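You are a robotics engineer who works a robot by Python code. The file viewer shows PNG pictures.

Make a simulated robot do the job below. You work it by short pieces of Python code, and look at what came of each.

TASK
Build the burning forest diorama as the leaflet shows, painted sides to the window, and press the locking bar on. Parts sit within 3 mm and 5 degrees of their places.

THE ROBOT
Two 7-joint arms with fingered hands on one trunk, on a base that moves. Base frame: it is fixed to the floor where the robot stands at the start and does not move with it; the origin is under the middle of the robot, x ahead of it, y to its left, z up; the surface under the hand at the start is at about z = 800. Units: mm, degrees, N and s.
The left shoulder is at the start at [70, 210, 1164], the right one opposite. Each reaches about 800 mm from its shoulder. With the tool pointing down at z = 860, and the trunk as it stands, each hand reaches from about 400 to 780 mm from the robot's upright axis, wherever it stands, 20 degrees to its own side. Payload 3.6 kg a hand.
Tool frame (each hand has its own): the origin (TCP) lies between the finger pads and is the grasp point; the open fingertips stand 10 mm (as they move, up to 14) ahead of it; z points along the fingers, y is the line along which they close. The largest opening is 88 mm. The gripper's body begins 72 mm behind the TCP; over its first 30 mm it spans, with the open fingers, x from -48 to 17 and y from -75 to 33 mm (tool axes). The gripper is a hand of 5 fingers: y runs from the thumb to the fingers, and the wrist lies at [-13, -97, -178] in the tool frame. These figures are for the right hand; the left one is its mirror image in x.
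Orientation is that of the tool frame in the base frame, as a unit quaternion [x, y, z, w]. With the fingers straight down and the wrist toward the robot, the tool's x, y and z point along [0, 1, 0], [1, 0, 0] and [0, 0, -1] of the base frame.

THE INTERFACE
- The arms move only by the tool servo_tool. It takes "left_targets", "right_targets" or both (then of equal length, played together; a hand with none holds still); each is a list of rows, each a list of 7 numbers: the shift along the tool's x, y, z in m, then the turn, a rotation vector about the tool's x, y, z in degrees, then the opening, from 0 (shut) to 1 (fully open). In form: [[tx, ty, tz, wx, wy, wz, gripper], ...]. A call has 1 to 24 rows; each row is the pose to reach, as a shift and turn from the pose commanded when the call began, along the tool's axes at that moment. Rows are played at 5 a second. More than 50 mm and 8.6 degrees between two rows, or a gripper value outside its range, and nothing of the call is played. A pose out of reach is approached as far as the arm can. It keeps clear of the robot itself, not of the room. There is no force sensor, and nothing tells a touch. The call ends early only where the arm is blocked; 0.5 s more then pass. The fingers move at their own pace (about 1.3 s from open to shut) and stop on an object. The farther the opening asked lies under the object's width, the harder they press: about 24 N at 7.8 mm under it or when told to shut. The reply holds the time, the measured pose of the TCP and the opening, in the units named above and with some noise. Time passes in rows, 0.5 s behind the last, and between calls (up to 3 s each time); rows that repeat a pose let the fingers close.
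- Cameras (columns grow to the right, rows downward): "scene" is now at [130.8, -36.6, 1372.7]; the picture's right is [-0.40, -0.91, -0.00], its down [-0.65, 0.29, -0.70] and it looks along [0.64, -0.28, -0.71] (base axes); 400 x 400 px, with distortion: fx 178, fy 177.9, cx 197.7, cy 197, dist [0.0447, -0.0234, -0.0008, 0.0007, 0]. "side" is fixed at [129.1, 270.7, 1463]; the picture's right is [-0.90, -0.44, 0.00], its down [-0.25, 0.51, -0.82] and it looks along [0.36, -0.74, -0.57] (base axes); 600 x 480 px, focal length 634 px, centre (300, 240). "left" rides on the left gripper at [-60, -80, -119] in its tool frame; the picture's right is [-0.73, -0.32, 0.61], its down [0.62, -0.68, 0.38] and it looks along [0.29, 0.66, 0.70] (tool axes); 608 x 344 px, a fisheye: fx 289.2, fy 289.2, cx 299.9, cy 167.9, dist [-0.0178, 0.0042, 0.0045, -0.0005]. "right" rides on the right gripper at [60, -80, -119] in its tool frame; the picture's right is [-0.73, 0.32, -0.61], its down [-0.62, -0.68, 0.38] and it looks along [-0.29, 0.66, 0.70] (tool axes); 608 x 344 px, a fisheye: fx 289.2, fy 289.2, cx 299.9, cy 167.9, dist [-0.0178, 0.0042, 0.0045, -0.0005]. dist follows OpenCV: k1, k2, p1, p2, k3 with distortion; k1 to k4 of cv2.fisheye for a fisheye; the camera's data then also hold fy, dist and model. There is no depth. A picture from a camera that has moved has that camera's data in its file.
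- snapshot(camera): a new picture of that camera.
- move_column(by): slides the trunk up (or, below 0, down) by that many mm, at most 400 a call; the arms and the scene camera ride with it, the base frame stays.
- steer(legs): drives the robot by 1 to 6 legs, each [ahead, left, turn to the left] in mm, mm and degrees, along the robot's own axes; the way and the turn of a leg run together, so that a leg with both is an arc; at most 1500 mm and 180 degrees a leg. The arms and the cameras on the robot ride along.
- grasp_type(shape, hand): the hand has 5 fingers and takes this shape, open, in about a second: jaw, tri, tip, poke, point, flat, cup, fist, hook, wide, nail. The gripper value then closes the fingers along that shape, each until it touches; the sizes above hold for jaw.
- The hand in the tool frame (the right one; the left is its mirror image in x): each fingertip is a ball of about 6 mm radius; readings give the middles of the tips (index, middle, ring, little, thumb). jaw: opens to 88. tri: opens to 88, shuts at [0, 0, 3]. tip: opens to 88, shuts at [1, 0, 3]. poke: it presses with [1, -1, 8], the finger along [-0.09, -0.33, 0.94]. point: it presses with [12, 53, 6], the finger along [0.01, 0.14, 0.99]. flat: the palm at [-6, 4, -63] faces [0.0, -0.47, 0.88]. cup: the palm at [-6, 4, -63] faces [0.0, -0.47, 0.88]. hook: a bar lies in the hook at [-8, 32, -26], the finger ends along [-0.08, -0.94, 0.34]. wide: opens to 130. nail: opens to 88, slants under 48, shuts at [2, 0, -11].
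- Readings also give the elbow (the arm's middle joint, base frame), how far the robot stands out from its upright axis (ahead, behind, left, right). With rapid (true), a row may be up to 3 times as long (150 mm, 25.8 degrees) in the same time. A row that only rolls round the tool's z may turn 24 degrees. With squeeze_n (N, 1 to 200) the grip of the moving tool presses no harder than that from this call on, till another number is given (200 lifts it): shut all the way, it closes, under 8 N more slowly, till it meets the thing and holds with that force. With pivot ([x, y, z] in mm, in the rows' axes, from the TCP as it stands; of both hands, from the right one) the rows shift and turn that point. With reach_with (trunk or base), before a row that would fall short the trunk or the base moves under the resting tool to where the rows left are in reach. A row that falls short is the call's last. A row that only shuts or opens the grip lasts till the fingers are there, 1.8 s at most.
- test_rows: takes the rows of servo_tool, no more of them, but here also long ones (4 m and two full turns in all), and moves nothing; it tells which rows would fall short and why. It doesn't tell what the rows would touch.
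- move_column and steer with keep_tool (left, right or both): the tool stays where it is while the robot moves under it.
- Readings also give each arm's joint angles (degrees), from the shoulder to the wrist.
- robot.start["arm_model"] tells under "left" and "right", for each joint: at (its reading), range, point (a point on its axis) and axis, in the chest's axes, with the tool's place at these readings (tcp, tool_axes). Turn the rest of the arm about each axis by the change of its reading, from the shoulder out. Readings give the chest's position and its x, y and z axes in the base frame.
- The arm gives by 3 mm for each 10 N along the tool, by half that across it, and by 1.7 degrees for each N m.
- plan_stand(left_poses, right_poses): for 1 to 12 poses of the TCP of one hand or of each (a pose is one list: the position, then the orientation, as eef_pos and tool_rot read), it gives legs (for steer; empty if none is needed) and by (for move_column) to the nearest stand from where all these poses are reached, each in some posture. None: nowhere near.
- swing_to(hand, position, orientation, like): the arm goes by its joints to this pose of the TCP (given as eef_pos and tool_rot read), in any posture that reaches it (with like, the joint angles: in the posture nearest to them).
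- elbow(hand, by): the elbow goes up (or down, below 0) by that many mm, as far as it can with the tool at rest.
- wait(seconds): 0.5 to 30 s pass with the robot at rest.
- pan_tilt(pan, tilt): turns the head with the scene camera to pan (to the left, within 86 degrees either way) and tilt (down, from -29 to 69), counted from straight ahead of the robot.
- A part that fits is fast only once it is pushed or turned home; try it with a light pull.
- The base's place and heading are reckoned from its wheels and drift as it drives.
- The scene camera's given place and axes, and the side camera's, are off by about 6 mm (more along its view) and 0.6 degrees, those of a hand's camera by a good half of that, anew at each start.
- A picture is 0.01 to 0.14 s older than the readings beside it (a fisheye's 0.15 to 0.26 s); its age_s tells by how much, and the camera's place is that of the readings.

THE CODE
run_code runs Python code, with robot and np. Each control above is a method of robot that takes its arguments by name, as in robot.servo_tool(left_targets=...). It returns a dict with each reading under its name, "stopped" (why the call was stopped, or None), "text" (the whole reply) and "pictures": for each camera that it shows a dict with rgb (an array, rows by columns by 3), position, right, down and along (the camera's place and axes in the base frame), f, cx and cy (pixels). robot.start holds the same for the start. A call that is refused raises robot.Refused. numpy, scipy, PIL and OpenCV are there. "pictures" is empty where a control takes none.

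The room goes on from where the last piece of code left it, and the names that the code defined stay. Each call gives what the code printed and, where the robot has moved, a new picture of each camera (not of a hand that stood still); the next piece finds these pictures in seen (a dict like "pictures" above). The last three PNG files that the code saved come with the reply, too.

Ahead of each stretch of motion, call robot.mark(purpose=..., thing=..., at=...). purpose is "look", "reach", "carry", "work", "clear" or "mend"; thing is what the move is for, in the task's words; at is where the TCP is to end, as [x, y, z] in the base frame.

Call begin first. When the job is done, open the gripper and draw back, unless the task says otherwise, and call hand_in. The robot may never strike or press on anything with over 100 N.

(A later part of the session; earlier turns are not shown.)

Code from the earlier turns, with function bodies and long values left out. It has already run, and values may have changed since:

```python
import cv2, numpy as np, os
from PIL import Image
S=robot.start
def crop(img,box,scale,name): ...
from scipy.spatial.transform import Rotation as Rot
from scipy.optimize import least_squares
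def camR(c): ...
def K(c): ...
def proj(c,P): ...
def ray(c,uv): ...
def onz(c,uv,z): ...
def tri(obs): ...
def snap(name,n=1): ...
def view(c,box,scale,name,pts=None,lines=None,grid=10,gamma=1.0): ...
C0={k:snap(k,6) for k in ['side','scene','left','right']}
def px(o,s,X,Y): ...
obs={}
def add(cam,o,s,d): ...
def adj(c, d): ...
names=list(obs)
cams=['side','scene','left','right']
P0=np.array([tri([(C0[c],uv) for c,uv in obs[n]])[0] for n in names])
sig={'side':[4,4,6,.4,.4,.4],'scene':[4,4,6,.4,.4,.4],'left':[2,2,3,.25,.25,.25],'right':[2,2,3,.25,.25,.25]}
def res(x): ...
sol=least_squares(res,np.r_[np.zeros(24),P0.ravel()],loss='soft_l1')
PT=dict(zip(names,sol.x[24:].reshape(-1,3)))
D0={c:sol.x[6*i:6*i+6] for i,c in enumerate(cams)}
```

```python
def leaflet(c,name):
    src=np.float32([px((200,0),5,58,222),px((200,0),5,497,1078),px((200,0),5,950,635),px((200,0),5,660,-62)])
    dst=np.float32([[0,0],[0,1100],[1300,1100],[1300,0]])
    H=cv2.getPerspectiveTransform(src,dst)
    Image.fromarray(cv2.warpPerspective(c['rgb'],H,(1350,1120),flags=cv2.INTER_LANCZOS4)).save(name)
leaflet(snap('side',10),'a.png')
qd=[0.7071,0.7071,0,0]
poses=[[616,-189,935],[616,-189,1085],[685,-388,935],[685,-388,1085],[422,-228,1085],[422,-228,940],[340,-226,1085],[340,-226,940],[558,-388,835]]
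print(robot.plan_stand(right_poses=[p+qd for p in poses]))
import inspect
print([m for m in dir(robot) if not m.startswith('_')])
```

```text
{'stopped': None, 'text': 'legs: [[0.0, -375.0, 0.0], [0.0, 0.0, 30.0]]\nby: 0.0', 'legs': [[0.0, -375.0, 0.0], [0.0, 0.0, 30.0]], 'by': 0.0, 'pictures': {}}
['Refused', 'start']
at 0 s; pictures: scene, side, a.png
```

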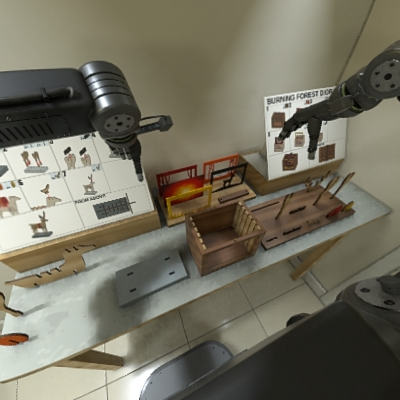

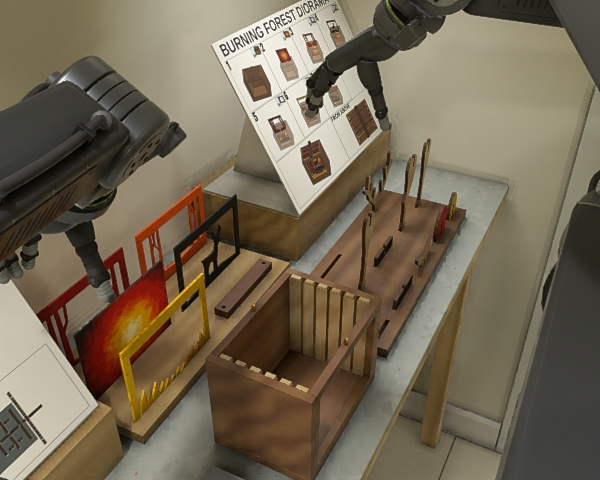

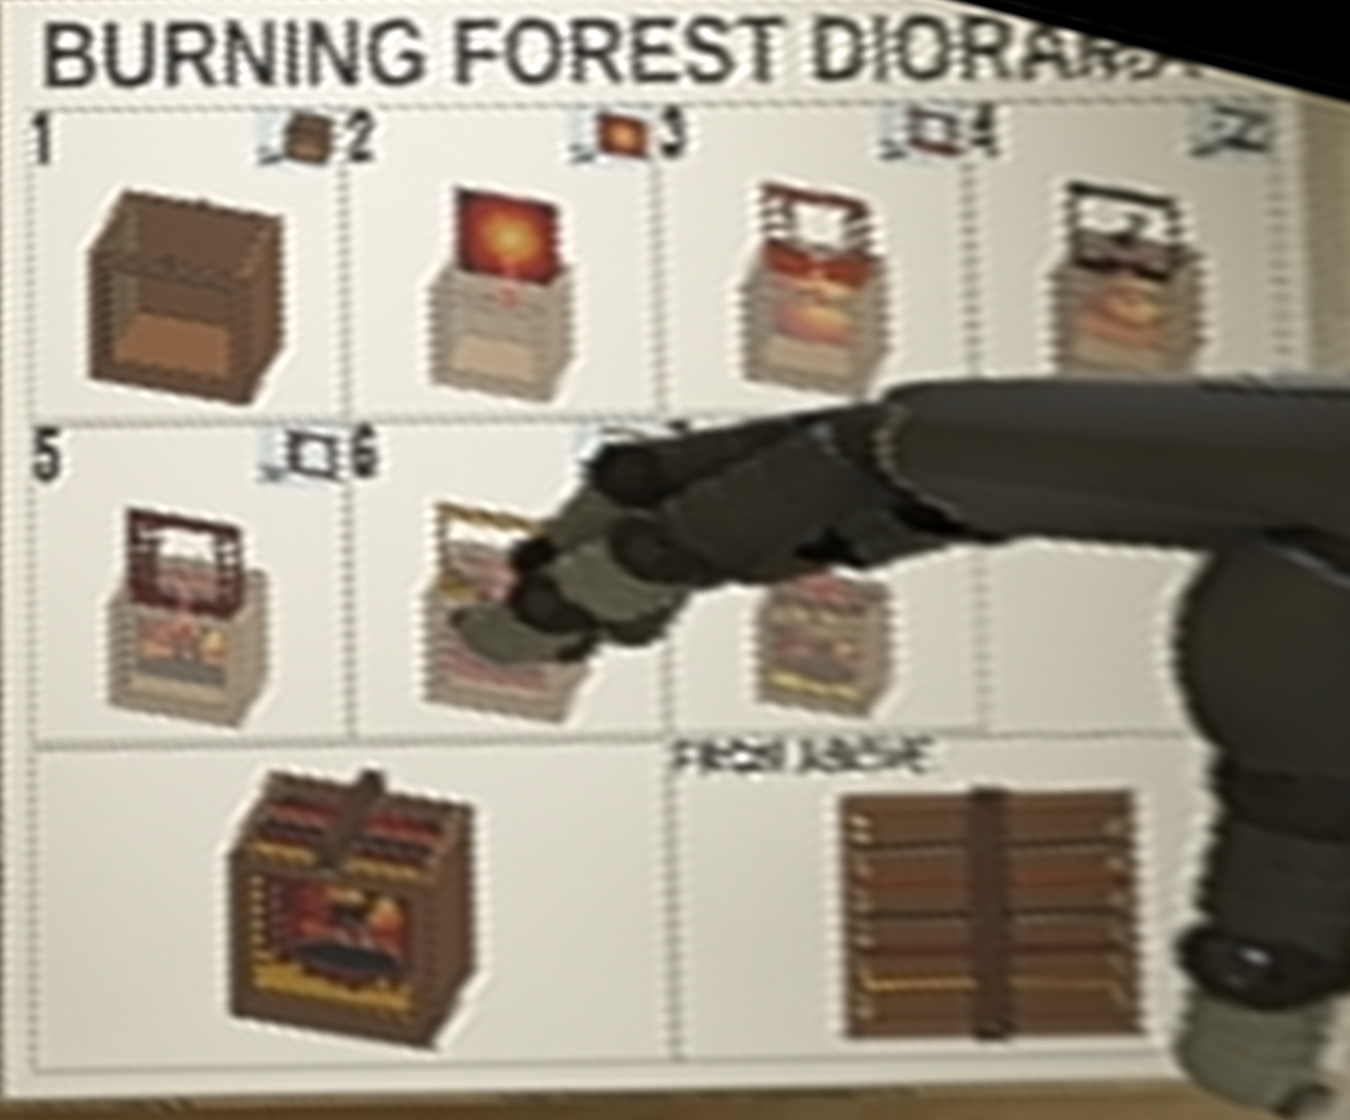

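```python
def Rz(a): return Rot.from_euler('z',a,degrees=True).as_matrix()
def Ry(a): return Rot.from_euler('y',a,degrees=True).as_matrix()
def Rx(a): return Rot.from_euler('x',a,degrees=True).as_matrix()
RD=np.array([[0,1,0],[1,0,0],[0,0,-1.]]).T
def relrow(p0,R0,p,R,g):
    return list((R0.T@(np.array(p,float)-p0))/1000)+list(np.degrees(Rot.from_matrix(R0.T@R).as_rotvec()))+[g]
pR=np.array(S['right_eef_pos']); RR=Rot.from_quat(S['right_tool_rot']).as_matrix()
pL=np.array(S['left_eef_pos']); RL=Rot.from_quat(S['left_tool_rot']).as_matrix()
for p in poses+[[685,-189,935],[685,-189,1085],[549,-189,935],[616,-388,935],[616,-388,1085]]:
    r=robot.test_rows(right_targets=[relrow(pR,RR,p,RD,.4)])
    print('R',p,r['text'])
for p in poses:
    r=robot.test_rows(left_targets=[relrow(pL,RL,p,RD,.4)])
    print('L',p,r['text'])
```

```text
1086.0]]
R [685, -388, 935] every row is in reach
right fingertips at the last pose, as now bent (base frame): [[733.0, -381.0, 935.0], [734.0, -395.0, 934.0], [734.0, -409.0, 937.0], [732.0, -422.0, 953.0], [634.0, -386.0, 936.0]]
R [685, -388, 1085] every row is in reach
right fingertips at the last pose, as now bent (base frame): [[733.0, -381.0, 1085.0], [734.0, -395.0, 1084.0], [734.0, -409.0, 1087.0], [732.0, -422.0, 1103.0], [634.0, -386.0, 1086.0]]
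R [422, -228, 1085] every row is in reach
right fingertips at the last pose, as now bent (base frame): [[470.0, -221.0, 1085.0], [471.0, -235.0, 1084.0], [471.0, -249.0, 1087.0], [469.0, -262.0, 1103.0], [371.0, -226.0, 1086.0]]
R [422, -228, 940] every row is in reach
right fingertips at the last pose, as now bent (base frame): [[470.0, -221.0, 940.0], [471.0, -235.0, 939.0], [471.0, -249.0, 942.0], [469.0, -262.0, 958.0], [371.0, -226.0, 941.0]]
R [340, -226, 1085] right hand would fall short: row 1 (row 1: joint 4 at its end (1 is at the shoulder); short by 65.0 mm and 0.0 degrees; the last pose is in reach with the trunk moved by -100.0 mm; with reach_with the robot looks for a place from which the rows are in reach)
right fingertips at the last pose, as now bent (base frame): [[388.0, -219.0, 1085.0], [389.0, -233.0, 1084.0], [389.0, -247.0, 1087.0], [387.0, -260.0, 1103.0], [289.0, -224.0, 1085.0]]
R [340, -226, 940] right hand would fall short: row 1 (row 1: joint 4 at its end (1 is at the shoulder); short by 130.0 mm and 0.0 degrees; the last pose is in reach with the trunk moved by 150.0 mm; with reach_with the robot looks for a place from which the rows are in reach)
right fingertips at the last pose, as now bent (base frame): [[388.0, -219.0, 940.0], [389.0, -233.0, 939.0], [389.0, -247.0, 942.0], [387.0, -260.0, 958.0], [289.0, -224.0, 940.0]]
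R [558, -388, 835] every row is in reach
right fingertips at the last pose, as now bent (base frame): [[606.0, -381.0, 835.0], [607.0, -395.0, 834.0], [607.0, -409.0, 837.0], [605.0, -422.0, 853.0], [507.0, -386.0, 836.0]]
R [685, -189, 935] every row is in reach
right fingertips at the last pose, as now bent (base frame): [[733.0, -182.0, 935.0], [734.0, -196.0, 934.0], [734.0, -210.0, 937.0], [732.0, -223.0, 953.0], [634.0, -187.0, 936.0]]
R [685, -189, 1085] right hand would fall short: row 1 (row 1: joint 1, 2 at its end (1 is at the shoulder); short by 14.0 mm and 0.0 degrees; another posture of the arm reaches the last pose; with reach_with the robot looks for a place from which the rows are in reach)
right fingertips at the last pose, as now bent (base frame): [[733.0, -182.0, 1085.0], [734.0, -196.0, 1084.0], [734.0, -210.0, 1087.0], [732.0, -223.0, 1103.0], [634.0, -187.0, 1086.0]]
R [549, -189, 935] every row is in reach
right fingertips at the last pose, as now bent (base frame): [[597.0, -182.0, 935.0], [598.0, -196.0, 934.0], [598.0, -210.0, 937.0], [596.0, -223.0, 953.0], [498.0, -187.0, 936.0]]
R [616, -388, 935] every row is in reach
right fingertips at the last pose, as now bent (base frame): [[664.0, -381.0, 935.0], [665.0, -395.0, 934.0], [665.0, -409.0, 937.0], [663.0, -422.0, 953.0], [565.0, -386.0, 936.0]]
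R [616, -388, 1085] every row is in reach
right fingertips at the last pose, as now bent (base frame): [[664.0, -381.0, 1085.0], [665.0, -395.0, 1084.0], [665.0, -409.0, 1087.0], [663.0, -422.0, 1103.0], [565.0, -386.0, 1086.0]]
L [616, -189, 935] left hand would fall short: row 1 (row 1: joint 2 at its end (1 is at the shoulder); short by 5.0 mm and 0.0 degrees; no clear posture reaches the last pose from here; it does with the base 100.0 mm ahead and 0.0 to the left; it does with the tool turned by [-11.0, -11.0, 0.0] degrees about the base axes; with reach_with the robot looks for a place from which the rows are in reach)
left fingertips at the last pose, as now bent (base frame): [[665.0, -193.0, 935.0], [666.0, -179.0, 934.0], [666.0, -165.0, 937.0], [664.0, -152.0, 953.0], [566.0, -188.0, 936.0]]
L [616, -189, 1085] left hand would fall short: row 1 (row 1: joint 2 at its end (1 is at the shoulder); short by 10.0 mm and 0.0 degrees; no clear posture reaches the last pose from here; it does with the base 100.0 mm ahead and 0.0 to the left; it does with the tool turned by [-11.0, -11.0, 0.0] degrees about the base axes; with reach_with the robot looks for a place from which the rows are in reach)
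left fingertips at the last pose, as now bent (base frame): [[665.0, -193.0, 1085.0], [666.0, -179.0, 1084.0], [666.0, -165.0, 1087.0], [664.0, -152.0, 1103.0], [566.0, -188.0, 1086.0]]
L [685, -388, 935] left hand would fall short: row 1 (row 1: joint 2 at its end (1 is at the shoulder); short by 228.0 mm and 0.0 degrees; no clear posture reaches the last pose from here; it does with the base 212.0 mm ahead and -212.0 to the left; with reach_with the robot looks for a place from which the rows are in reach)
left fingertips at the last pose, as now bent (base frame): [[734.0, -392.0, 935.0], [735.0, -378.0, 934.0], [735.0, -364.0, 937.0], [733.0, -351.0, 953.0], [635.0, -387.0, 936.0]]
L [685, -388, 1085] left hand would fall short: row 1 (row 1: joint 2 at its end (1 is at the shoulder); short by 220.0 mm and 0.0 degrees; no clear posture reaches the last pose from here; it does with the base 212.0 mm ahead and -212.0 to the left; with reach_with the robot looks for a place from which the rows are in reach)
left fingertips at the last pose, as now bent (base frame): [[734.0, -392.0, 1085.0], [735.0, -378.0, 1084.0], [735.0, -364.0, 1087.0], [733.0, -351.0, 1103.0], [635.0, -387.0, 1086.0]]
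L [422, -228, 1085] left hand would fall short: row 1 (row 1: the arm would meet the robot's body; short by 7.0 mm and 0.0 degrees; the last pose is in reach with the trunk moved by 50.0 mm; with reach_with the robot looks for a place from which the rows are in reach)
left fingertips at the last pose, as now bent (base frame): [[471.0, -232.0, 1084.0], [472.0, -218.0, 1083.0], [472.0, -204.0, 1086.0], [470.0, -191.0, 1102.0], [372.0, -227.0, 1085.0]]
L [422, -228, 940] every row is in reach
left fingertips at the last pose, as now bent (base frame): [[471.0, -232.0, 939.0], [472.0, -218.0, 938.0], [472.0, -204.0, 941.0], [470.0, -191.0, 957.0], [372.0, -227.0, 940.0]]
L [340, -226, 1085] left hand would fall short: row 1 (row 1: the arm would meet the robot's body; short by 33.0 mm and 0.0 degrees; no clear posture reaches the last pose from here; it does with the base -71.0 mm ahead and -71.0 to the left; it does with the tool turned by [-15.0, 0.0, 0.0] degrees about the base axes; with reach_with the robot looks for a place from which the rows are in reach)
left fingertips at the last pose, as now bent (base frame): [[389.0, -230.0, 1084.0], [390.0, -216.0, 1083.0], [390.0, -202.0, 1086.0], [388.0, -189.0, 1102.0], [290.0, -225.0, 1085.0]]
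L [340, -226, 940] left hand would fall short: row 1 (row 1: the arm would meet the robot's body; short by 34.0 mm and 0.0 degrees; no clear posture reaches the last pose from here; it does with the base -100.0 mm ahead and 0.0 to the left; it does with the tool turned by [0.0, 15.0, 0.0] degrees about the base axes; with reach_with the robot looks for a place from which the rows are in reach)
left fingertips at the last pose, as now bent (base frame): [[389.0, -230.0, 939.0], [390.0, -216.0, 938.0], [390.0, -202.0, 941.0], [388.0, -189.0, 957.0], [290.0, -225.0, 940.0]]
L [558, -388, 835] left hand would fall short: row 1 (row 1: joint 2, 6 at its end (1 is at the shoulder); short by 205.0 mm and 0.0 degrees; no clear posture reaches the last pose from here; it does with the base 0.0 mm ahead and -200.0 to the left and the trunk moved by -150.0; with reach_with the robot looks for a place from which the rows are in reach)
left fingertips at the last pose, as now bent (base frame): [[607.0, -392.0, 835.0], [608.0, -378.0, 834.0], [608.0, -364.0, 837.0], [606.0, -351.0, 853.0], [508.0, -387.0, 836.0]]
at 0 s; pictures: scene, side
```

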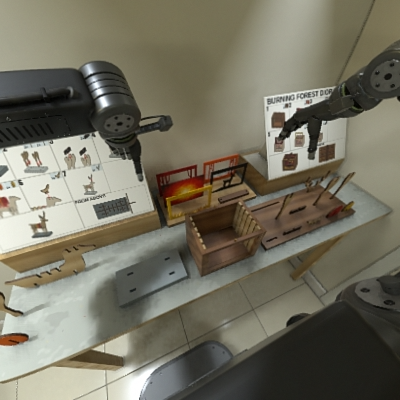

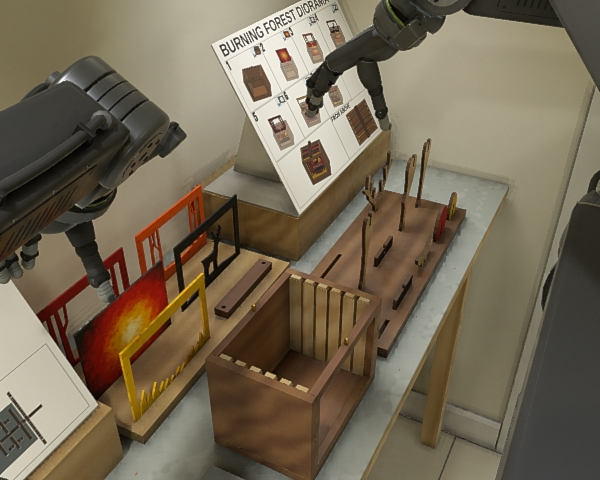

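```python
AM=S['arm_model']
def fk(side,q,all=False):
    m=AM[side]; T=np.eye(4); pts=[]
    for i in range(7):
        a=np.array(m['axis'][i]); a=a/np.linalg.norm(a); p=np.array(m['point'][i])
        pts.append(T[:3,:3]@p+T[:3,3])
        R=Rot.from_rotvec(a*np.radians(q[i]-m['at'][i])).as_matrix()
        Ti=np.eye(4); Ti[:3,:3]=R; Ti[:3,3]=p-R@p; T=T@Ti
    p=T[:3,:3]@np.array(m['tcp'])+T[:3,3]; R=T[:3,:3]@np.array(m['tool_axes']).T
    return (p,R,np.array(pts)) if all else (p,R)
def ik(side,p,R,q0):
    rg=np.array(AM[side]['range']); mid=rg.mean(1); hw=(rg[:,1]-rg[:,0])/2
    def f(q):
        pp,RRr=fk(side,q); mg=hw-np.abs(q-mid)
        return np.r_[(pp-p),np.degrees(Rot.from_matrix(R.T@RRr).as_rotvec())*3,1.0*np.exp(-mg/10),0.001*(q-q0)]
    s=least_squares(f,np.clip(q0,rg[:,0]+.1,rg[:,1]-.1),bounds=(rg[:,0],rg[:,1]),max_nfev=40,xtol=1e-4,ftol=1e-4)
    return s.x,np.linalg.norm(s.fun[:6]),(hw-np.abs(s.x-mid)).min()
import time; t0=time.time()
key=[([685,-388,933],0),([685,-388,1090],0),([685,-189,933],0),([685,-189,1090],0),([340,-226,1090],0),([340,-226,940],0),([422,-228,940],0),([558,-388,830],0),([382,-227,955],88)]
q0=np.array(AM['right']['at'])
for dx,dy,dz in [(0,0,0),(-50,0,0),(-80,0,0),(-50,0,100),(-50,0,50),(-50,50,0),(-30,100,0),(0,150,0),(-80,0,-60),(-80,-50,0),(-100,0,0)]:
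    out=[]
    for p,a in key:
        q,e,mg=ik('right',np.array(p)-np.array([2.4+dx,-2.2+dy,1164.7+dz]),Rz(a)@RD,q0)
        out.append('%4.0f/%3.0f'%(e,mg))
    print((dx,dy,dz),' '.join(out))
print(time.time()-t0)
```

```text
(0, 0, 0)    0/ 20    0/  6    0/ 21   10/  0   24/  0   42/  0    0/  4    0/ 32    0/ 19
(-50, 0, 0)    1/ 10   17/  0    0/ 22   41/  0    0/  1    8/  0    0/ 12    0/ 36    0/ 17
(-80, 0, 0)   21/  9   39/  0    0/ 12   62/  0    0/  7    0/  4    0/ 10    0/ 38    0/ 18
(-50, 0, 100)   13/  9    0/ 18    0/ 29    0/ 16   11/  0    0/  6    0/ 16    0/ 48    0/ 23
(-50, 0, 50)    5/  9    0/ 10    0/ 23   46/  0    6/  0    0/  1    0/ 14    0/ 40    0/ 19
(-50, 50, 0)   13/  9   24/  0    0/ 17   28/  0    0/  4    0/  0    0/ 13    0/ 38    0/ 13
(-30, 100, 0)   15/  9   22/  0    0/ 21    5/  0    0/  4    0/  1    0/ 17    0/ 37    0/ 11
(0, 150, 0)   15/  9   21/  0    0/ 16    0/  5    0/  6    0/  3    0/ 16    0/ 38    0/  5
(-80, 0, -60)   19/  9   31/  9    0/ 20   62/  0    0/ 13    0/  3    0/ 13    0/ 28    0/ 16
(-80, -50, 0)   11/  9   37/  0    2/  9   79/  0    0/  7    0/  4    0/ 13    0/ 28    0/ 19
(-100, 0, 0)   35/  9   53/  0   14/  9   76/  0    0/ 11    0/  8    0/ 11    0/ 37    0/ 18
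16.860647201538086
at 0 s; pictures: none, as the robot has not moved
```

```python
def zero_model(side):
    m=AM[side]; T=np.eye(4); ax=[]; pt=[]
    for i in range(7):
        a=np.array(m['axis'][i]); a=a/np.linalg.norm(a); p=np.array(m['point'][i])
        ax.append(T[:3,:3]@a); pt.append(T[:3,:3]@p+T[:3,3])
        R=Rot.from_rotvec(a*np.radians(-m['at'][i])).as_matrix()
        Ti=np.eye(4); Ti[:3,:3]=R; Ti[:3,3]=p-R@p; T=T@Ti
    return np.array(ax),np.array(pt),T[:3,:3]@np.array(m['tcp'])+T[:3,3],T[:3,:3]@np.array(m['tool_axes']).T
ZM={s:zero_model(s) for s in ['left','right']}
print(np.round(ZM['right'][0],3)); print(np.round(ZM['right'][1],1)); print(ZM['right'][2:])
```

```text
[[ 0.    -1.     0.002]
 [-1.     0.    -0.002]
 [ 0.002 -0.002 -1.   ]
 [-0.    -1.     0.002]
 [ 0.002 -0.002 -1.   ]
 [ 0.    -1.     0.002]
 [ 0.002 -0.002 -1.   ]]
[[ 6.750e+01 -1.405e+02  5.000e-01]
 [ 6.750e+01 -2.084e+02  6.000e-01]
 [ 6.770e+01 -2.086e+02 -9.150e+01]
 [ 9.730e+01 -2.089e+02 -3.062e+02]
 [ 6.830e+01 -2.091e+02 -3.994e+02]
 [ 6.870e+01 -2.094e+02 -5.974e+02]
 [ 6.890e+01 -2.095e+02 -6.524e+02]]
(array([  39.48060172, -197.11172759, -797.81952022]), array([[ 7.26890094e-05,  7.99936998e-01, -6.00095317e-01],
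       [ 1.00000034e+00, -1.02710528e-03, -1.23997426e-03],
       [-1.60418214e-03, -6.00093330e-01, -7.99937225e-01]]))
at 0 s; pictures: none, as the robot has not moved
```

```python
def rotv(a,ang):
    return Rot.from_rotvec(np.outer(np.radians(np.atleast_1d(ang)),a)).as_matrix()
SH=np.array([67.5,-208.4,0.6]); EL0=np.array([97.3,-208.4,-306.2]); W0=np.array([67.5,-208.4,-597.4])
RT0=np.array([[0,.8,-.6],[1,0,0],[0,-.6,-.8]])
Wt=ZM['right'][3].T@(ZM['right'][1][5]-ZM['right'][2]); print(Wt)
q4s=np.linspace(12,160,300); Wq=np.einsum('nij,j->ni',rotv([0,-1,0],q4s),W0-EL0)+EL0-SH; dq=np.linalg.norm(Wq,axis=1)
print(dq.max(),np.interp(144,q4s,dq))
RG=np.array(AM['right']['range'])
psis=np.arange(-180,180,3.)
def aik(p,R):
    W=p+R@Wt-SH; d=np.linalg.norm(W)
    if d>dq.max(): return np.full((1,7),np.nan),np.array([-(d-dq.max())]),np.zeros((1,3))
    q4=np.interp(-d,-dq,q4s); R4=rotv([0,-1,0],q4)[0]; w=R4@(W0-EL0)+EL0-SH
    u=W/d; w=w/np.linalg.norm(w); ax=np.cross(w,u); Ra=Rot.from_rotvec(ax/np.linalg.norm(ax)*np.arccos(w@u)).as_matrix()
    Rs=rotv(u,psis)@Ra
    e=-Rot.from_matrix(Rs).as_euler('YXZ',degrees=True)
    e2=np.stack([e[:,0]+180,180-e[:,1],e[:,2]+180],1); e2=(e2+180)%360-180
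    Rw=np.transpose(Rs@R4,(0,2,1))@R@RT0.T
    w1=-Rot.from_matrix(Rw).as_euler('ZYZ',degrees=True)
    w2=np.stack([w1[:,0]+180,-w1[:,1],w1[:,2]+180],1); w2=(w2+180)%360-180
    Q=np.concatenate([np.c_[a,np.full(len(a),q4),b] for a in (e,e2) for b in (w1,w2)])
    E=np.tile(Rs@(EL0-SH)+SH,(4,1))
    mg=np.minimum(Q-RG[:,0],RG[:,1]-Q).min(1)
    return Q,mg,E
Q,mg,E=aik(np.array(AM['right']['tcp']),np.array(AM['right']['tool_axes']).T)
i=np.argmin(np.abs(Q-q0).sum(1)); print(Q[i],q0,E[i])
def best(p,a,st):
    dx,dy,h,dz=st
    pc=Rz(-h)@(np.array(p)-np.array([dx,dy,0]))-np.array([2.4,-2.2,1164.7+dz])
    Q,mg,E=aik(pc,Rz(a-h)@RD)
    if len(mg)>1:
        ok=(Q[:,5]<0)&(Q[:,4]>-20)&(np.abs(Q[:,2])<100)&(E[:,1]<-190)
        mg=np.where(ok,mg,-99)
        d=np.linalg.norm(pc+Rz(a-h)@RD@Wt-SH); mg=np.minimum(mg,(dq.max()-d)*0.7)
    i=np.argmax(mg); return mg[i],Q[i],E[i]
t0=time.time(); out=[]
for dx in [-90,-60,-30,0,30]:
  for dy in [-300,-200,-100,0,100]:
    for h in [-15,0,15,30]:
      for dz in [-50,0,50,100,150]:
        m=[best(p,a,(dx,dy,h,dz))[0] for p,a in key]
        out.append((min(m),(dx,dy,h,dz),np.round(m)))
out.sort(key=lambda t:-t[0])
for o in out[:12]: print(o)
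print()
for o in [o for o in out if o[1][2]==0][:10]: print(o)
print(time.time()-t0)
```

```text
[ -12.59648581  -96.87139045 -177.82558244]
600.9562021526485 241.93000340920824
[ 36.64499905 113.10273929 -21.99005013 118.29679035 101.80318138
 -60.33750631  20.64624015] [ 36.52 112.78 -21.88 118.02 101.68 -60.45  20.56] [  23.94546894 -494.97385609  105.446115  ]
(np.float64(2.9661472744044772), (-90, -200, 15, 0), array([29., 17.,  9.,  4.,  6.,  3.,  4., 31., 28.]))
(np.float64(0.8413124748873884), (-90, -300, 30, -50), array([19., 16., 17.,  5.,  2.,  1.,  6., 18., 21.]))
(np.float64(-0.4657993073556099), (-90, -300, 30, 0), array([26., 16., 21.,  8.,  2., -0.,  6., 24., 21.]))
(np.float64(-0.8454739022504043), (-60, -200, 15, 0), array([29., 14., 22., 11.,  3., -1.,  5., 29., 21.]))
(np.float64(-1.8366296662987338), (-60, -200, 15, -50), array([25., 10., 18.,  8.,  5., -2.,  8., 24., 20.]))
(np.float64(-2.0672804253060235), (-90, -200, 15, 50), array([24., 21.,  4.,  9.,  4., -2., -0., 36., 29.]))
(np.float64(-2.408591900928897), (-60, -300, 30, -50), array([17., 19., 13.,  2.,  0., -2.,  5., 18., 15.]))
(np.float64(-3.5880962059725334), (-90, -300, 30, 50), array([30., 16., 16., 12.,  2., -4.,  1., 28., 23.]))
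(np.float64(-3.736699767133132), (-60, -200, 15, 50), array([34., 18., 24., 15., -1., -4., -0., 33., 23.]))
(np.float64(-3.791906245347832), (-30, 100, 30, 0), array([17., 13., 45., 31., -4., -4.,  7., 26., 16.]))
(np.float64(-4.025587188959207), (-90, -100, 15, 50), array([16., 21., 20., 19., -4., -1., 12., 47., 29.]))
(np.float64(-4.1063799789704944), (-90, 0, 15, 0), array([ 2., -4., 29., 17., -0., -4., 13., 50., 29.]))

(np.float64(-4.147100582574694), (-30, -100, 0, 50), array([25., 23., 23., 18., -4., -1.,  2., 42., 26.]))
(np.float64(-4.191172351594787), (0, 100, 0, 50), array([-2.,  3., 38., 22., -4., -1., 13., 50., 28.]))
(np.float64(-4.381619567165956), (-30, -100, 0, 0), array([30., 19., 27., 16., -1., -4.,  5., 37., 25.]))
(np.float64(-4.381619567165956), (-30, -100, 0, 150), array([ 6., 30.,  4., 26., -4.,  1.,  9., 50., 35.]))
(np.float64(-4.425919337337149), (0, 100, 0, 0), array([ 3., -2., 32., 18., -1., -4., 10., 50., 24.]))
(np.float64(-5.438241872159921), (-30, -100, 0, -50), array([29., 15., 23., 12.,  5., -5.,  9., 31., 24.]))
(np.float64(-6.227083183276619), (-30, 0, 0, 50), array([ 8., 13., 30., 22., -6., -3., 13., 51., 25.]))
(np.float64(-6.471332567270906), (-30, 0, 0, 0), array([13.,  8., 30., 18., -3., -6., 10., 45., 21.]))
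(np.float64(-6.820056025699515), (-30, -100, 0, 100), array([17., 28., 15., 22., -5., -7.,  5., 47., 30.]))
(np.float64(-6.904097843629756), (-60, -100, 0, -50), array([11., -4.,  9., -7., 10.,  0.,  8., 32., 23.]))
7.550411224365234
at 0 s; pictures: none, as the robot has not moved
```

```python
key=[([685,-388,931],0),([660,-388,1075],0),([685,-189,931],0),([685,-189,960],0),([600,-189,1075],0),([342,-226,1080],0),([342,-226,1010],0),([342,-226,938],0),([422,-228,938],0),([558,-388,830],0),([382,-227,955],88)]
t0=time.time(); out=[]
for dx in [-150,-130,-110,-90,-70]:
  for dy in [-400,-350,-300,-250,-200,-150,-100]:
    for h in [0,10,20,30,40]:
      for dz in [-100,-50,0,50]:
        m=[]
        for p,a in key:
            m.append(best(p,a-2*(p[0]<450),(dx,dy,h,dz))[0])
            if m[-1]<-8: break
        out.append((round(min(m),1),(dx,dy,h,dz),np.round(m)))
out.sort(key=lambda t:-t[0])
for o in out[:15]: print(o)
print()
for o in [o for o in out if o[1][2]==0][:6]: print(o)
print(time.time()-t0)
sc=adj(C0['scene'],D0['scene']); sd=adj(C0['side'],D0['side'])
print('table',onz(sc,[(392,211),(1,381),(240,278)],808), onz(sd,[(509,185),(363,479)],808))
print('floor',onz(sc,[(297,280),(325,305),(115,367),(210,343),(140,390)],0),onz(sd,[(440,428),(500,448)],0))
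view(C0['scene'],(0,0,400,400),3,'a.png',grid=20)
```

```text
(np.float64(6.8), (-150, -300, 40, -50), array([25., 23.,  8.,  8., 10.,  8.,  9.,  7., 15., 25., 26.]))
(np.float64(6.0), (-150, -300, 40, 0), array([31., 26.,  6.,  7., 10.,  9.,  7.,  8., 15., 31., 27.]))
(np.float64(4.8), (-130, -250, 30, -50), array([25., 19., 10., 10.,  5.,  7.,  7.,  5., 13., 26., 26.]))
(np.float64(4.7), (-130, -250, 30, 0), array([31., 18.,  9., 10.,  5.,  8.,  5.,  6., 12., 32., 26.]))
(np.float64(4.6), (-130, -300, 40, -100), array([23., 20., 14., 12.,  7.,  5.,  7.,  5., 13., 35., 23.]))
(np.float64(4.4), (-150, -300, 40, -100), array([19., 19.,  7.,  5.,  6.,  4.,  8.,  8., 14., 36., 28.]))
(np.float64(4.0), (-130, -300, 40, 50), array([35., 28., 14., 17., 10.,  4.,  4.,  7., 10., 35., 24.]))
(np.float64(3.9), (-130, -300, 40, 0), array([29., 27., 19., 20., 12.,  7.,  4.,  5., 14., 29., 22.]))
(np.float64(3.8), (-150, -200, 30, -100), array([17., 14.,  6.,  4.,  7., 10.,  9.,  4., 18., 29., 31.]))
(np.float64(3.8), (-130, -250, 30, 50), array([27., 18.,  4.,  7.,  8.,  5.,  5.,  5.,  7., 37., 28.]))
(np.float64(3.7), (-130, -300, 40, -50), array([22., 24., 18., 16., 10.,  6.,  6.,  4., 14., 30., 22.]))
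(np.float64(3.5), (-110, -200, 20, 0), array([26., 15.,  8., 10.,  6.,  7.,  4.,  4.,  9., 33., 27.]))
(np.float64(3.4), (-90, -150, 10, -100), array([17.,  9.,  6.,  4.,  3.,  8.,  9.,  4., 11., 25., 20.]))
(np.float64(3.0), (-130, -350, 40, 0), array([26., 24.,  5.,  6.,  5.,  4.,  4.,  3., 10., 25., 26.]))
(np.float64(3.0), (-110, -200, 20, -50), array([27., 11., 10., 10.,  3.,  8.,  5.,  3., 12., 28., 25.]))

(np.float64(-6.7), (-70, -100, 0, 50), array([-4., 21., -7., -2., 16.,  4.,  3., -0.,  4., 44., 31.]))
(np.float64(-8.4), (-70, -150, 0, -50), array([ 8., 14., -8.]))
(np.float64(-8.6), (-90, -150, 0, -50), array([-9.]))
(np.float64(-8.7), (-70, -350, 0, -50), array([-9.]))
(np.float64(-8.9), (-90, -200, 0, -100), array([-9.]))
(np.float64(-9.9), (-70, -150, 0, -100), array([  7.,   4., -10.]))
6.827834367752075
table [[ 248.56823434 -936.14230247  808.        ]
 [ 283.62353808  371.90312881  808.        ]
 [ 267.86419322 -236.14904517  808.        ]] [[ 254.53339209 -937.81060643  808.        ]
 [ 267.5388361  -166.14985176  808.        ]]
floor [[ 286.24154213 -898.36767602    0.        ]
 [  91.81333879 -947.14160151    0.        ]
 [ 337.51555799  365.76500206    0.        ]
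 [ 220.02883365 -157.6780222     0.        ]
 [ 194.58090128  258.187625      0.        ]] [[ 303.02860649 -953.25243026    0.        ]
 [ 136.93298124 -960.27268963    0.        ]]
at 0 s; pictures: a.png
```

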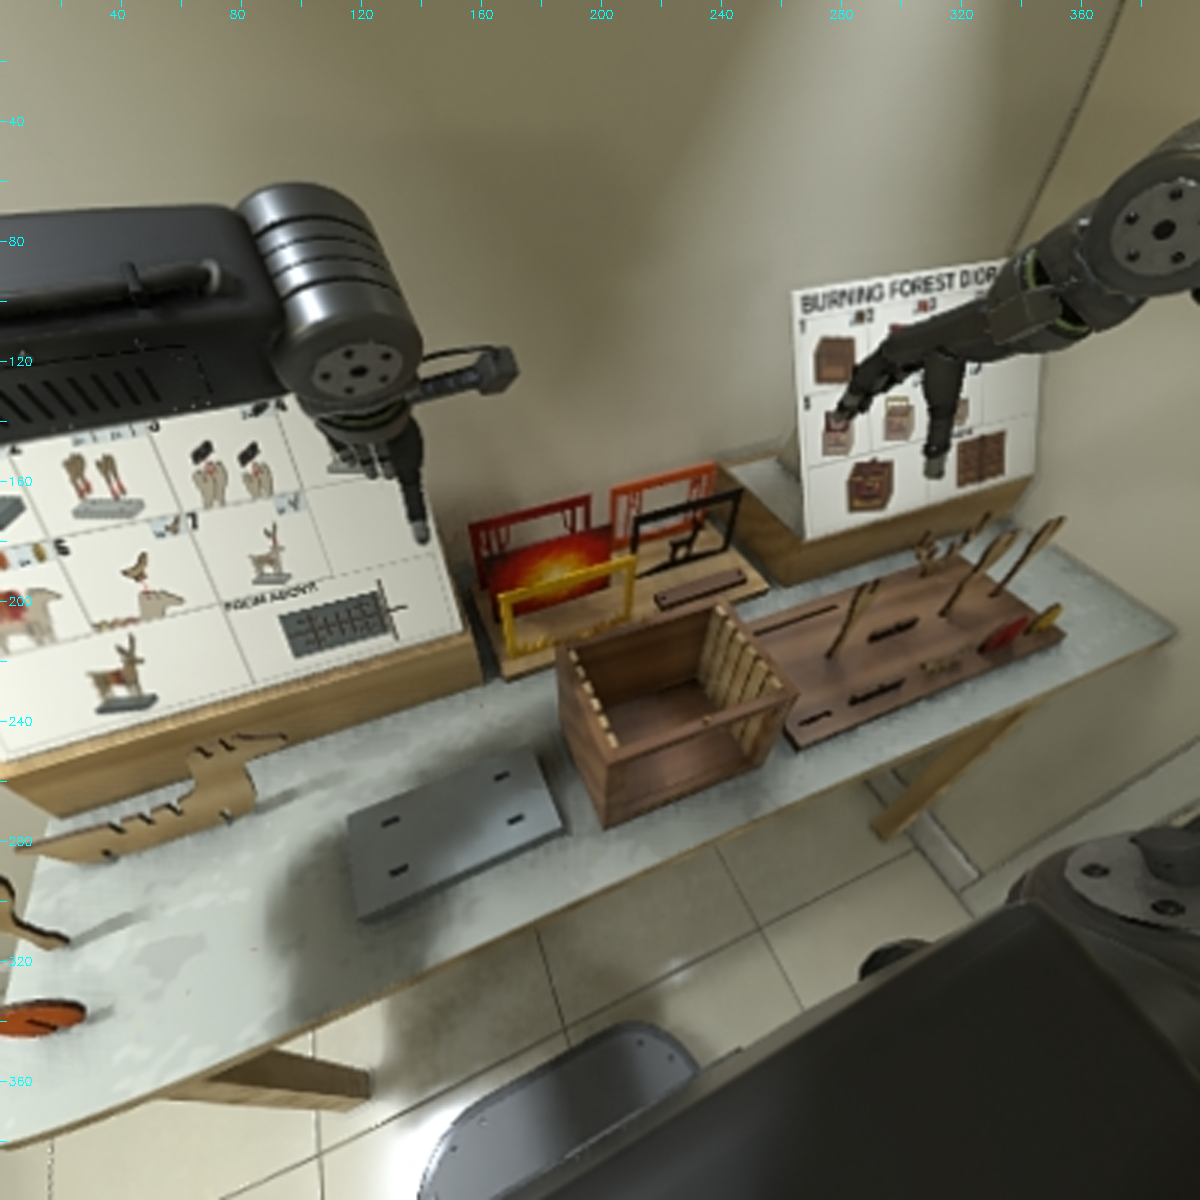

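```python
def path_for(rk,slotx):
    x,y=rk
    P=[([x,y,965],0),([x,y,936],0),([x,y,960],0),([x-25,y,1075],0),([slotx+40,-227,1092],-2),([slotx,-227,1078],-2),([slotx,-227,1010],-2),([slotx,-227,943],-2),([slotx,-227,985],-2)]
    return P
def emu(st,P):
    dx,dy,h,dz=st; rows=[]
    for p,a in P:
        pp=Rz(-h)@(np.array(p,float)-[dx,dy,dz]); rows.append(relrow(pR,RR,pp,Rz(a-h)@RD,.3))
    t=robot.test_rows(right_targets=rows)['text'].split('\nright fingertips')[0]
    return t[:230]
PA={'sky+or':path_for((616,-189),422)+path_for((685,-388),402),'blk+red':path_for((617,-388),382)+path_for((685,-189),362),'red+yel':path_for((685,-189),362)+path_for((549,-189),342)}
for st in [(-110,-200,20,0),(-120,-220,25,0),(-130,-250,30,0),(-140,-280,35,0),(-100,-170,15,-40)]:
    print(st)
    for k,P in PA.items(): print('  ',k,emu(st,P))
for p,a in key: 
    m,q,e=best(p,a,(-130,-250,30,0)); print(p,round(m,1),np.round(q),np.round(e))
```

```text
(-110, -200, 20, 0)
   sky+or every row is in reach
   blk+red right hand would fall short: row 10, 11, 12, 13 (row 10: joint 1, 2 at its end (1 is at the shoulder); short by 98.0 mm and 1.0 degrees; another posture of the arm reaches the last pose; with reach_with the robot looks for a place
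   red+yel every row is in reach
(-120, -220, 25, 0)
   sky+or every row is in reach
   blk+red right hand would fall short: row 10, 11, 12, 13 (row 10: joint 1, 2 at its end (1 is at the shoulder); short by 73.0 mm and 0.0 degrees; another posture of the arm reaches the last pose; with reach_with the robot looks for a place
   red+yel every row is in reach
(-130, -250, 30, 0)
   sky+or every row is in reach
   blk+red every row is in reach
   red+yel every row is in reach
(-140, -280, 35, 0)
   sky+or every row is in reach
   blk+red every row is in reach
   red+yel every row is in reach
(-100, -170, 15, -40)
   sky+or every row is in reach
   blk+red right hand would fall short: row 10, 11, 12, 13, 14 (row 10: joint 1, 2 at its end (1 is at the shoulder); short by 99.0 mm and 1.0 degrees; another posture of the arm reaches the last pose; with reach_with the robot looks for a p
   red+yel every row is in reach
[685, -388, 931] 31.0 [ 87.  57. -97.  56.  72. -50.  38.] [ 257. -451.  -13.]
[660, -388, 1075] 18.3 [-47. 129.  30.  66. 102. -49.  38.] [ 234. -439.  120.]
[685, -189, 931] 8.6 [ 87.  27. -98.  35.  69. -55.  47.] [ 353. -322.  -20.]
[685, -189, 960] 10.0 [ 90.  28. -98.  36.  70. -57.  47.] [ 352. -327.   -5.]
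[600, -189, 1075] 4.7 [-61. 141.  57.  74.  82. -65.  66.] [ 299. -381.  109.]
[342, -226, 1080] 7.8 [-24. 137.  37. 136.  85. -71. 109.] [ 185. -403.  209.]
[342, -226, 1010] 4.6 [-32. 142.  31. 139.  71. -65. 123.] [ 224. -385.  199.]
[342, -226, 938] 5.4 [-50. 141.  32. 139.  55. -70. 132.] [ 272. -390.  142.]
[422, -228, 938] 12.2 [-52. 135.  33. 124.  56. -63. 116.] [ 263. -415.  121.]
[558, -388, 830] 32.4 [ 73.  74. -98.  93.  44. -49.  73.] [ 177. -494.  -37.]
[382, -227, 955] 27.2 [ 90.  75. -96. 117.  99. -49. -21.] [ 178. -496.   -3.]
at 0 s; pictures: scene, side
```

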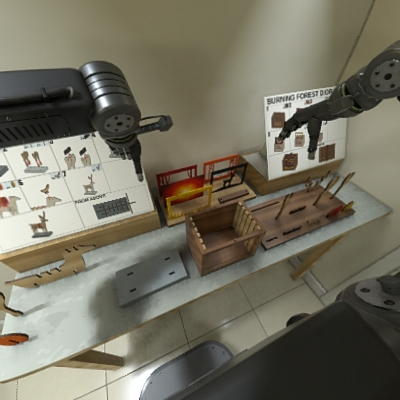

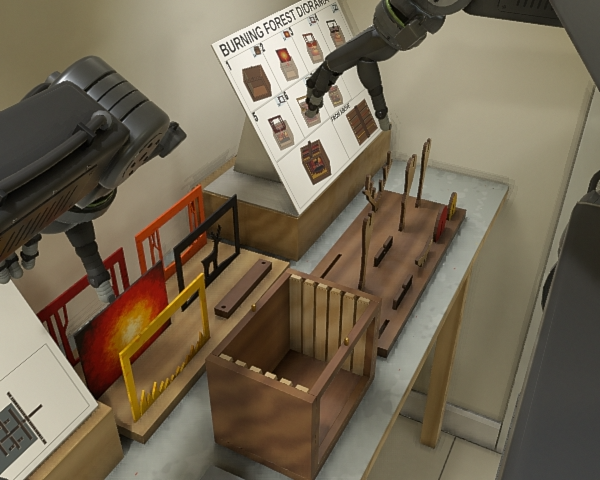

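```python
def snap(name,n=4):
    ims=[];ps=[];Rs=[]
    for i in range(n):
        r=robot.snapshot(camera=name); c=dict(r['pictures'][name]); ims.append(c['rgb'].astype(np.float32)); ps.append(c['position']); Rs.append(camR(c))
    c['rgb']=np.clip(np.mean(ims,0)+.5,0,255).astype(np.uint8)
    c['position']=np.mean(ps,0); c['psd']=np.std(ps,0); c['right'],c['down'],c['along']=np.mean(Rs,0); c['right'],c['down'],c['along']=camR(c)
    return c
def show(r,keys=('stopped','t','right_eef_pos','right_tool_rot','right_opening','right_fingertips','right_joint angles','right_elbow','robot x, y, heading','chest position')):
    for k in keys: print(k,':',r.get(k))
h=35.; d=np.array([-140,-280,0.]); v=Rz(-h/2)@d/np.sinc(np.radians(h/2)/np.pi); print(v)
robot.mark(purpose='reach',thing='fire backdrop panel (stand from which rack and box are both in reach)',at=[438,-393,1127])
r=robot.steer(legs=[[float(v[0]),float(v[1]),h]]); print(r['text'])
r=robot.grasp_type(shape='tri',hand='right'); show(r)
```

```text
[-221.14032436 -228.47781534    0.        ]
t: 2.8
left_eef_pos: [319.5, -10.7, 1094.4]
left_tool_rot: [0.463, 0.886, -0.001, -0.001]
left_opening: 87.8
left_shape: jaw
left_fingertips: [[-5.9, 49.3, 2.0], [7.9, 50.2, 3.9], [22.1, 50.8, 0.3], [36.7, 47.7, -16.3], [0.0, -50.0, 0.5]]
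left_joint angles: [113.0, 13.1, -97.4, 94.8, 75.4, -80.9, 83.8]
left_elbow: [2.4, 130.8, 1280.4]
right_eef_pos: [435.9, -391.6, 1128.2]
right_tool_rot: [0.462, 0.887, -0.001, -0.002]
right_opening: 87.7
right_shape: jaw
right_fingertips: [[5.6, 49.1, 1.8], [-9.4, 50.8, 2.7], [-23.0, 49.9, 0.1], [-35.6, 47.6, -16.6], [0.1, -49.7, 1.1]]
right_joint angles: [36.5, 112.7, -21.8, 118.0, 101.7, -60.5, 20.6]
right_elbow: [163.6, -671.3, 1267.1]
trunk travel left (down, up): [-700.0, 240.0]
robot x, y, heading: [-138.8, -279.3, 35.0]
stands out: [596.0, 267.0, 308.0, 570.0]
chest position: [-138.6, -278.4, 1165.1]
chest axes: [[0.8205, 0.5716, -0.0025], [-0.5716, 0.8205, 0.0013], [0.0028, 0.0004, 1.0]]
head pan, tilt: [-23.9, 45.5]
stopped : None
t : 3.7
right_eef_pos : [436.5, -393.4, 1128.9]
right_tool_rot : [0.462, 0.887, -0.001, -0.002]
right_opening : 86.4
right_fingertips : [[7.5, 49.0, 1.7], [-6.9, 50.3, 2.2], [-22.3, -6.2, -42.3], [-31.1, -8.0, -47.5], [0.1, -49.7, 1.1]]
right_joint angles : [36.5, 112.8, -21.9, 118.0, 101.8, -60.5, 20.6]
right_elbow : [163.6, -671.3, 1267.1]
robot x, y, heading : [-138.8, -279.3, 35.0]
chest position : [-138.8, -280.8, 1163.5]
at 4 s; pictures: scene, right, left, side
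```

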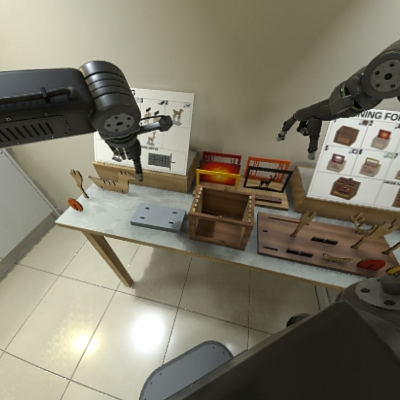

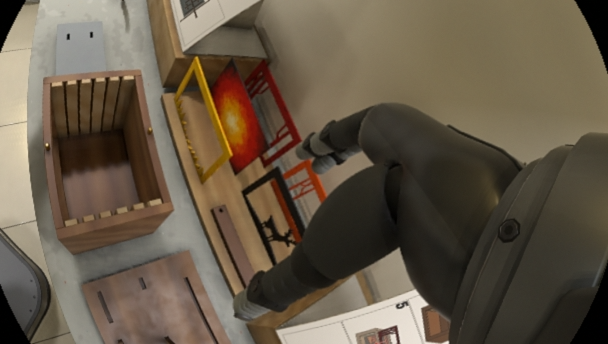

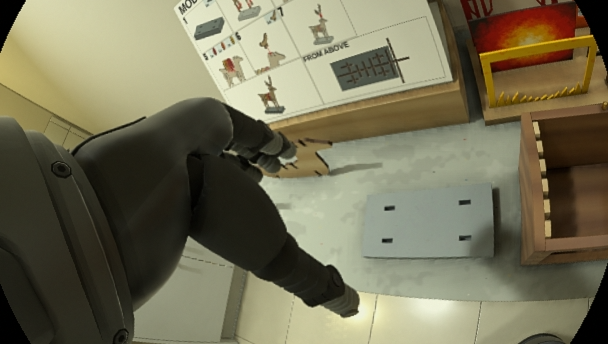

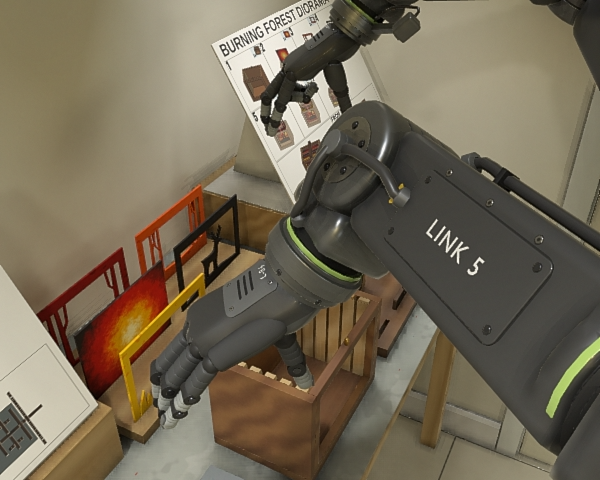

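```python
C1={k:snap(k,10) for k in ['side','scene','left','right']}
for k in C1: print(k,C1[k]['position'],C1[k]['psd'])
view(C1['right'],(35,55,185,260),6,'a.png')
view(C1['left'],(470,0,608,275),5,'b.png')
view(C1['scene'],(300,100,400,210),9,'c.png')
```

```text
side [ 129.1  270.7 1463. ] [2.84217094e-14 5.68434189e-14 0.00000000e+00]
scene [ -13.6 -234.8 1372.7] [1.77635684e-15 0.00000000e+00 2.27373675e-13]
left [ 288.5 -106.8 1212.8] [0.00000000e+00 1.42108547e-14 2.27373675e-13]
right [ 336.9 -388.8 1248.5] [5.68434189e-14 5.68434189e-14 0.00000000e+00]
at 4 s; pictures: a.png, b.png, c.png
```

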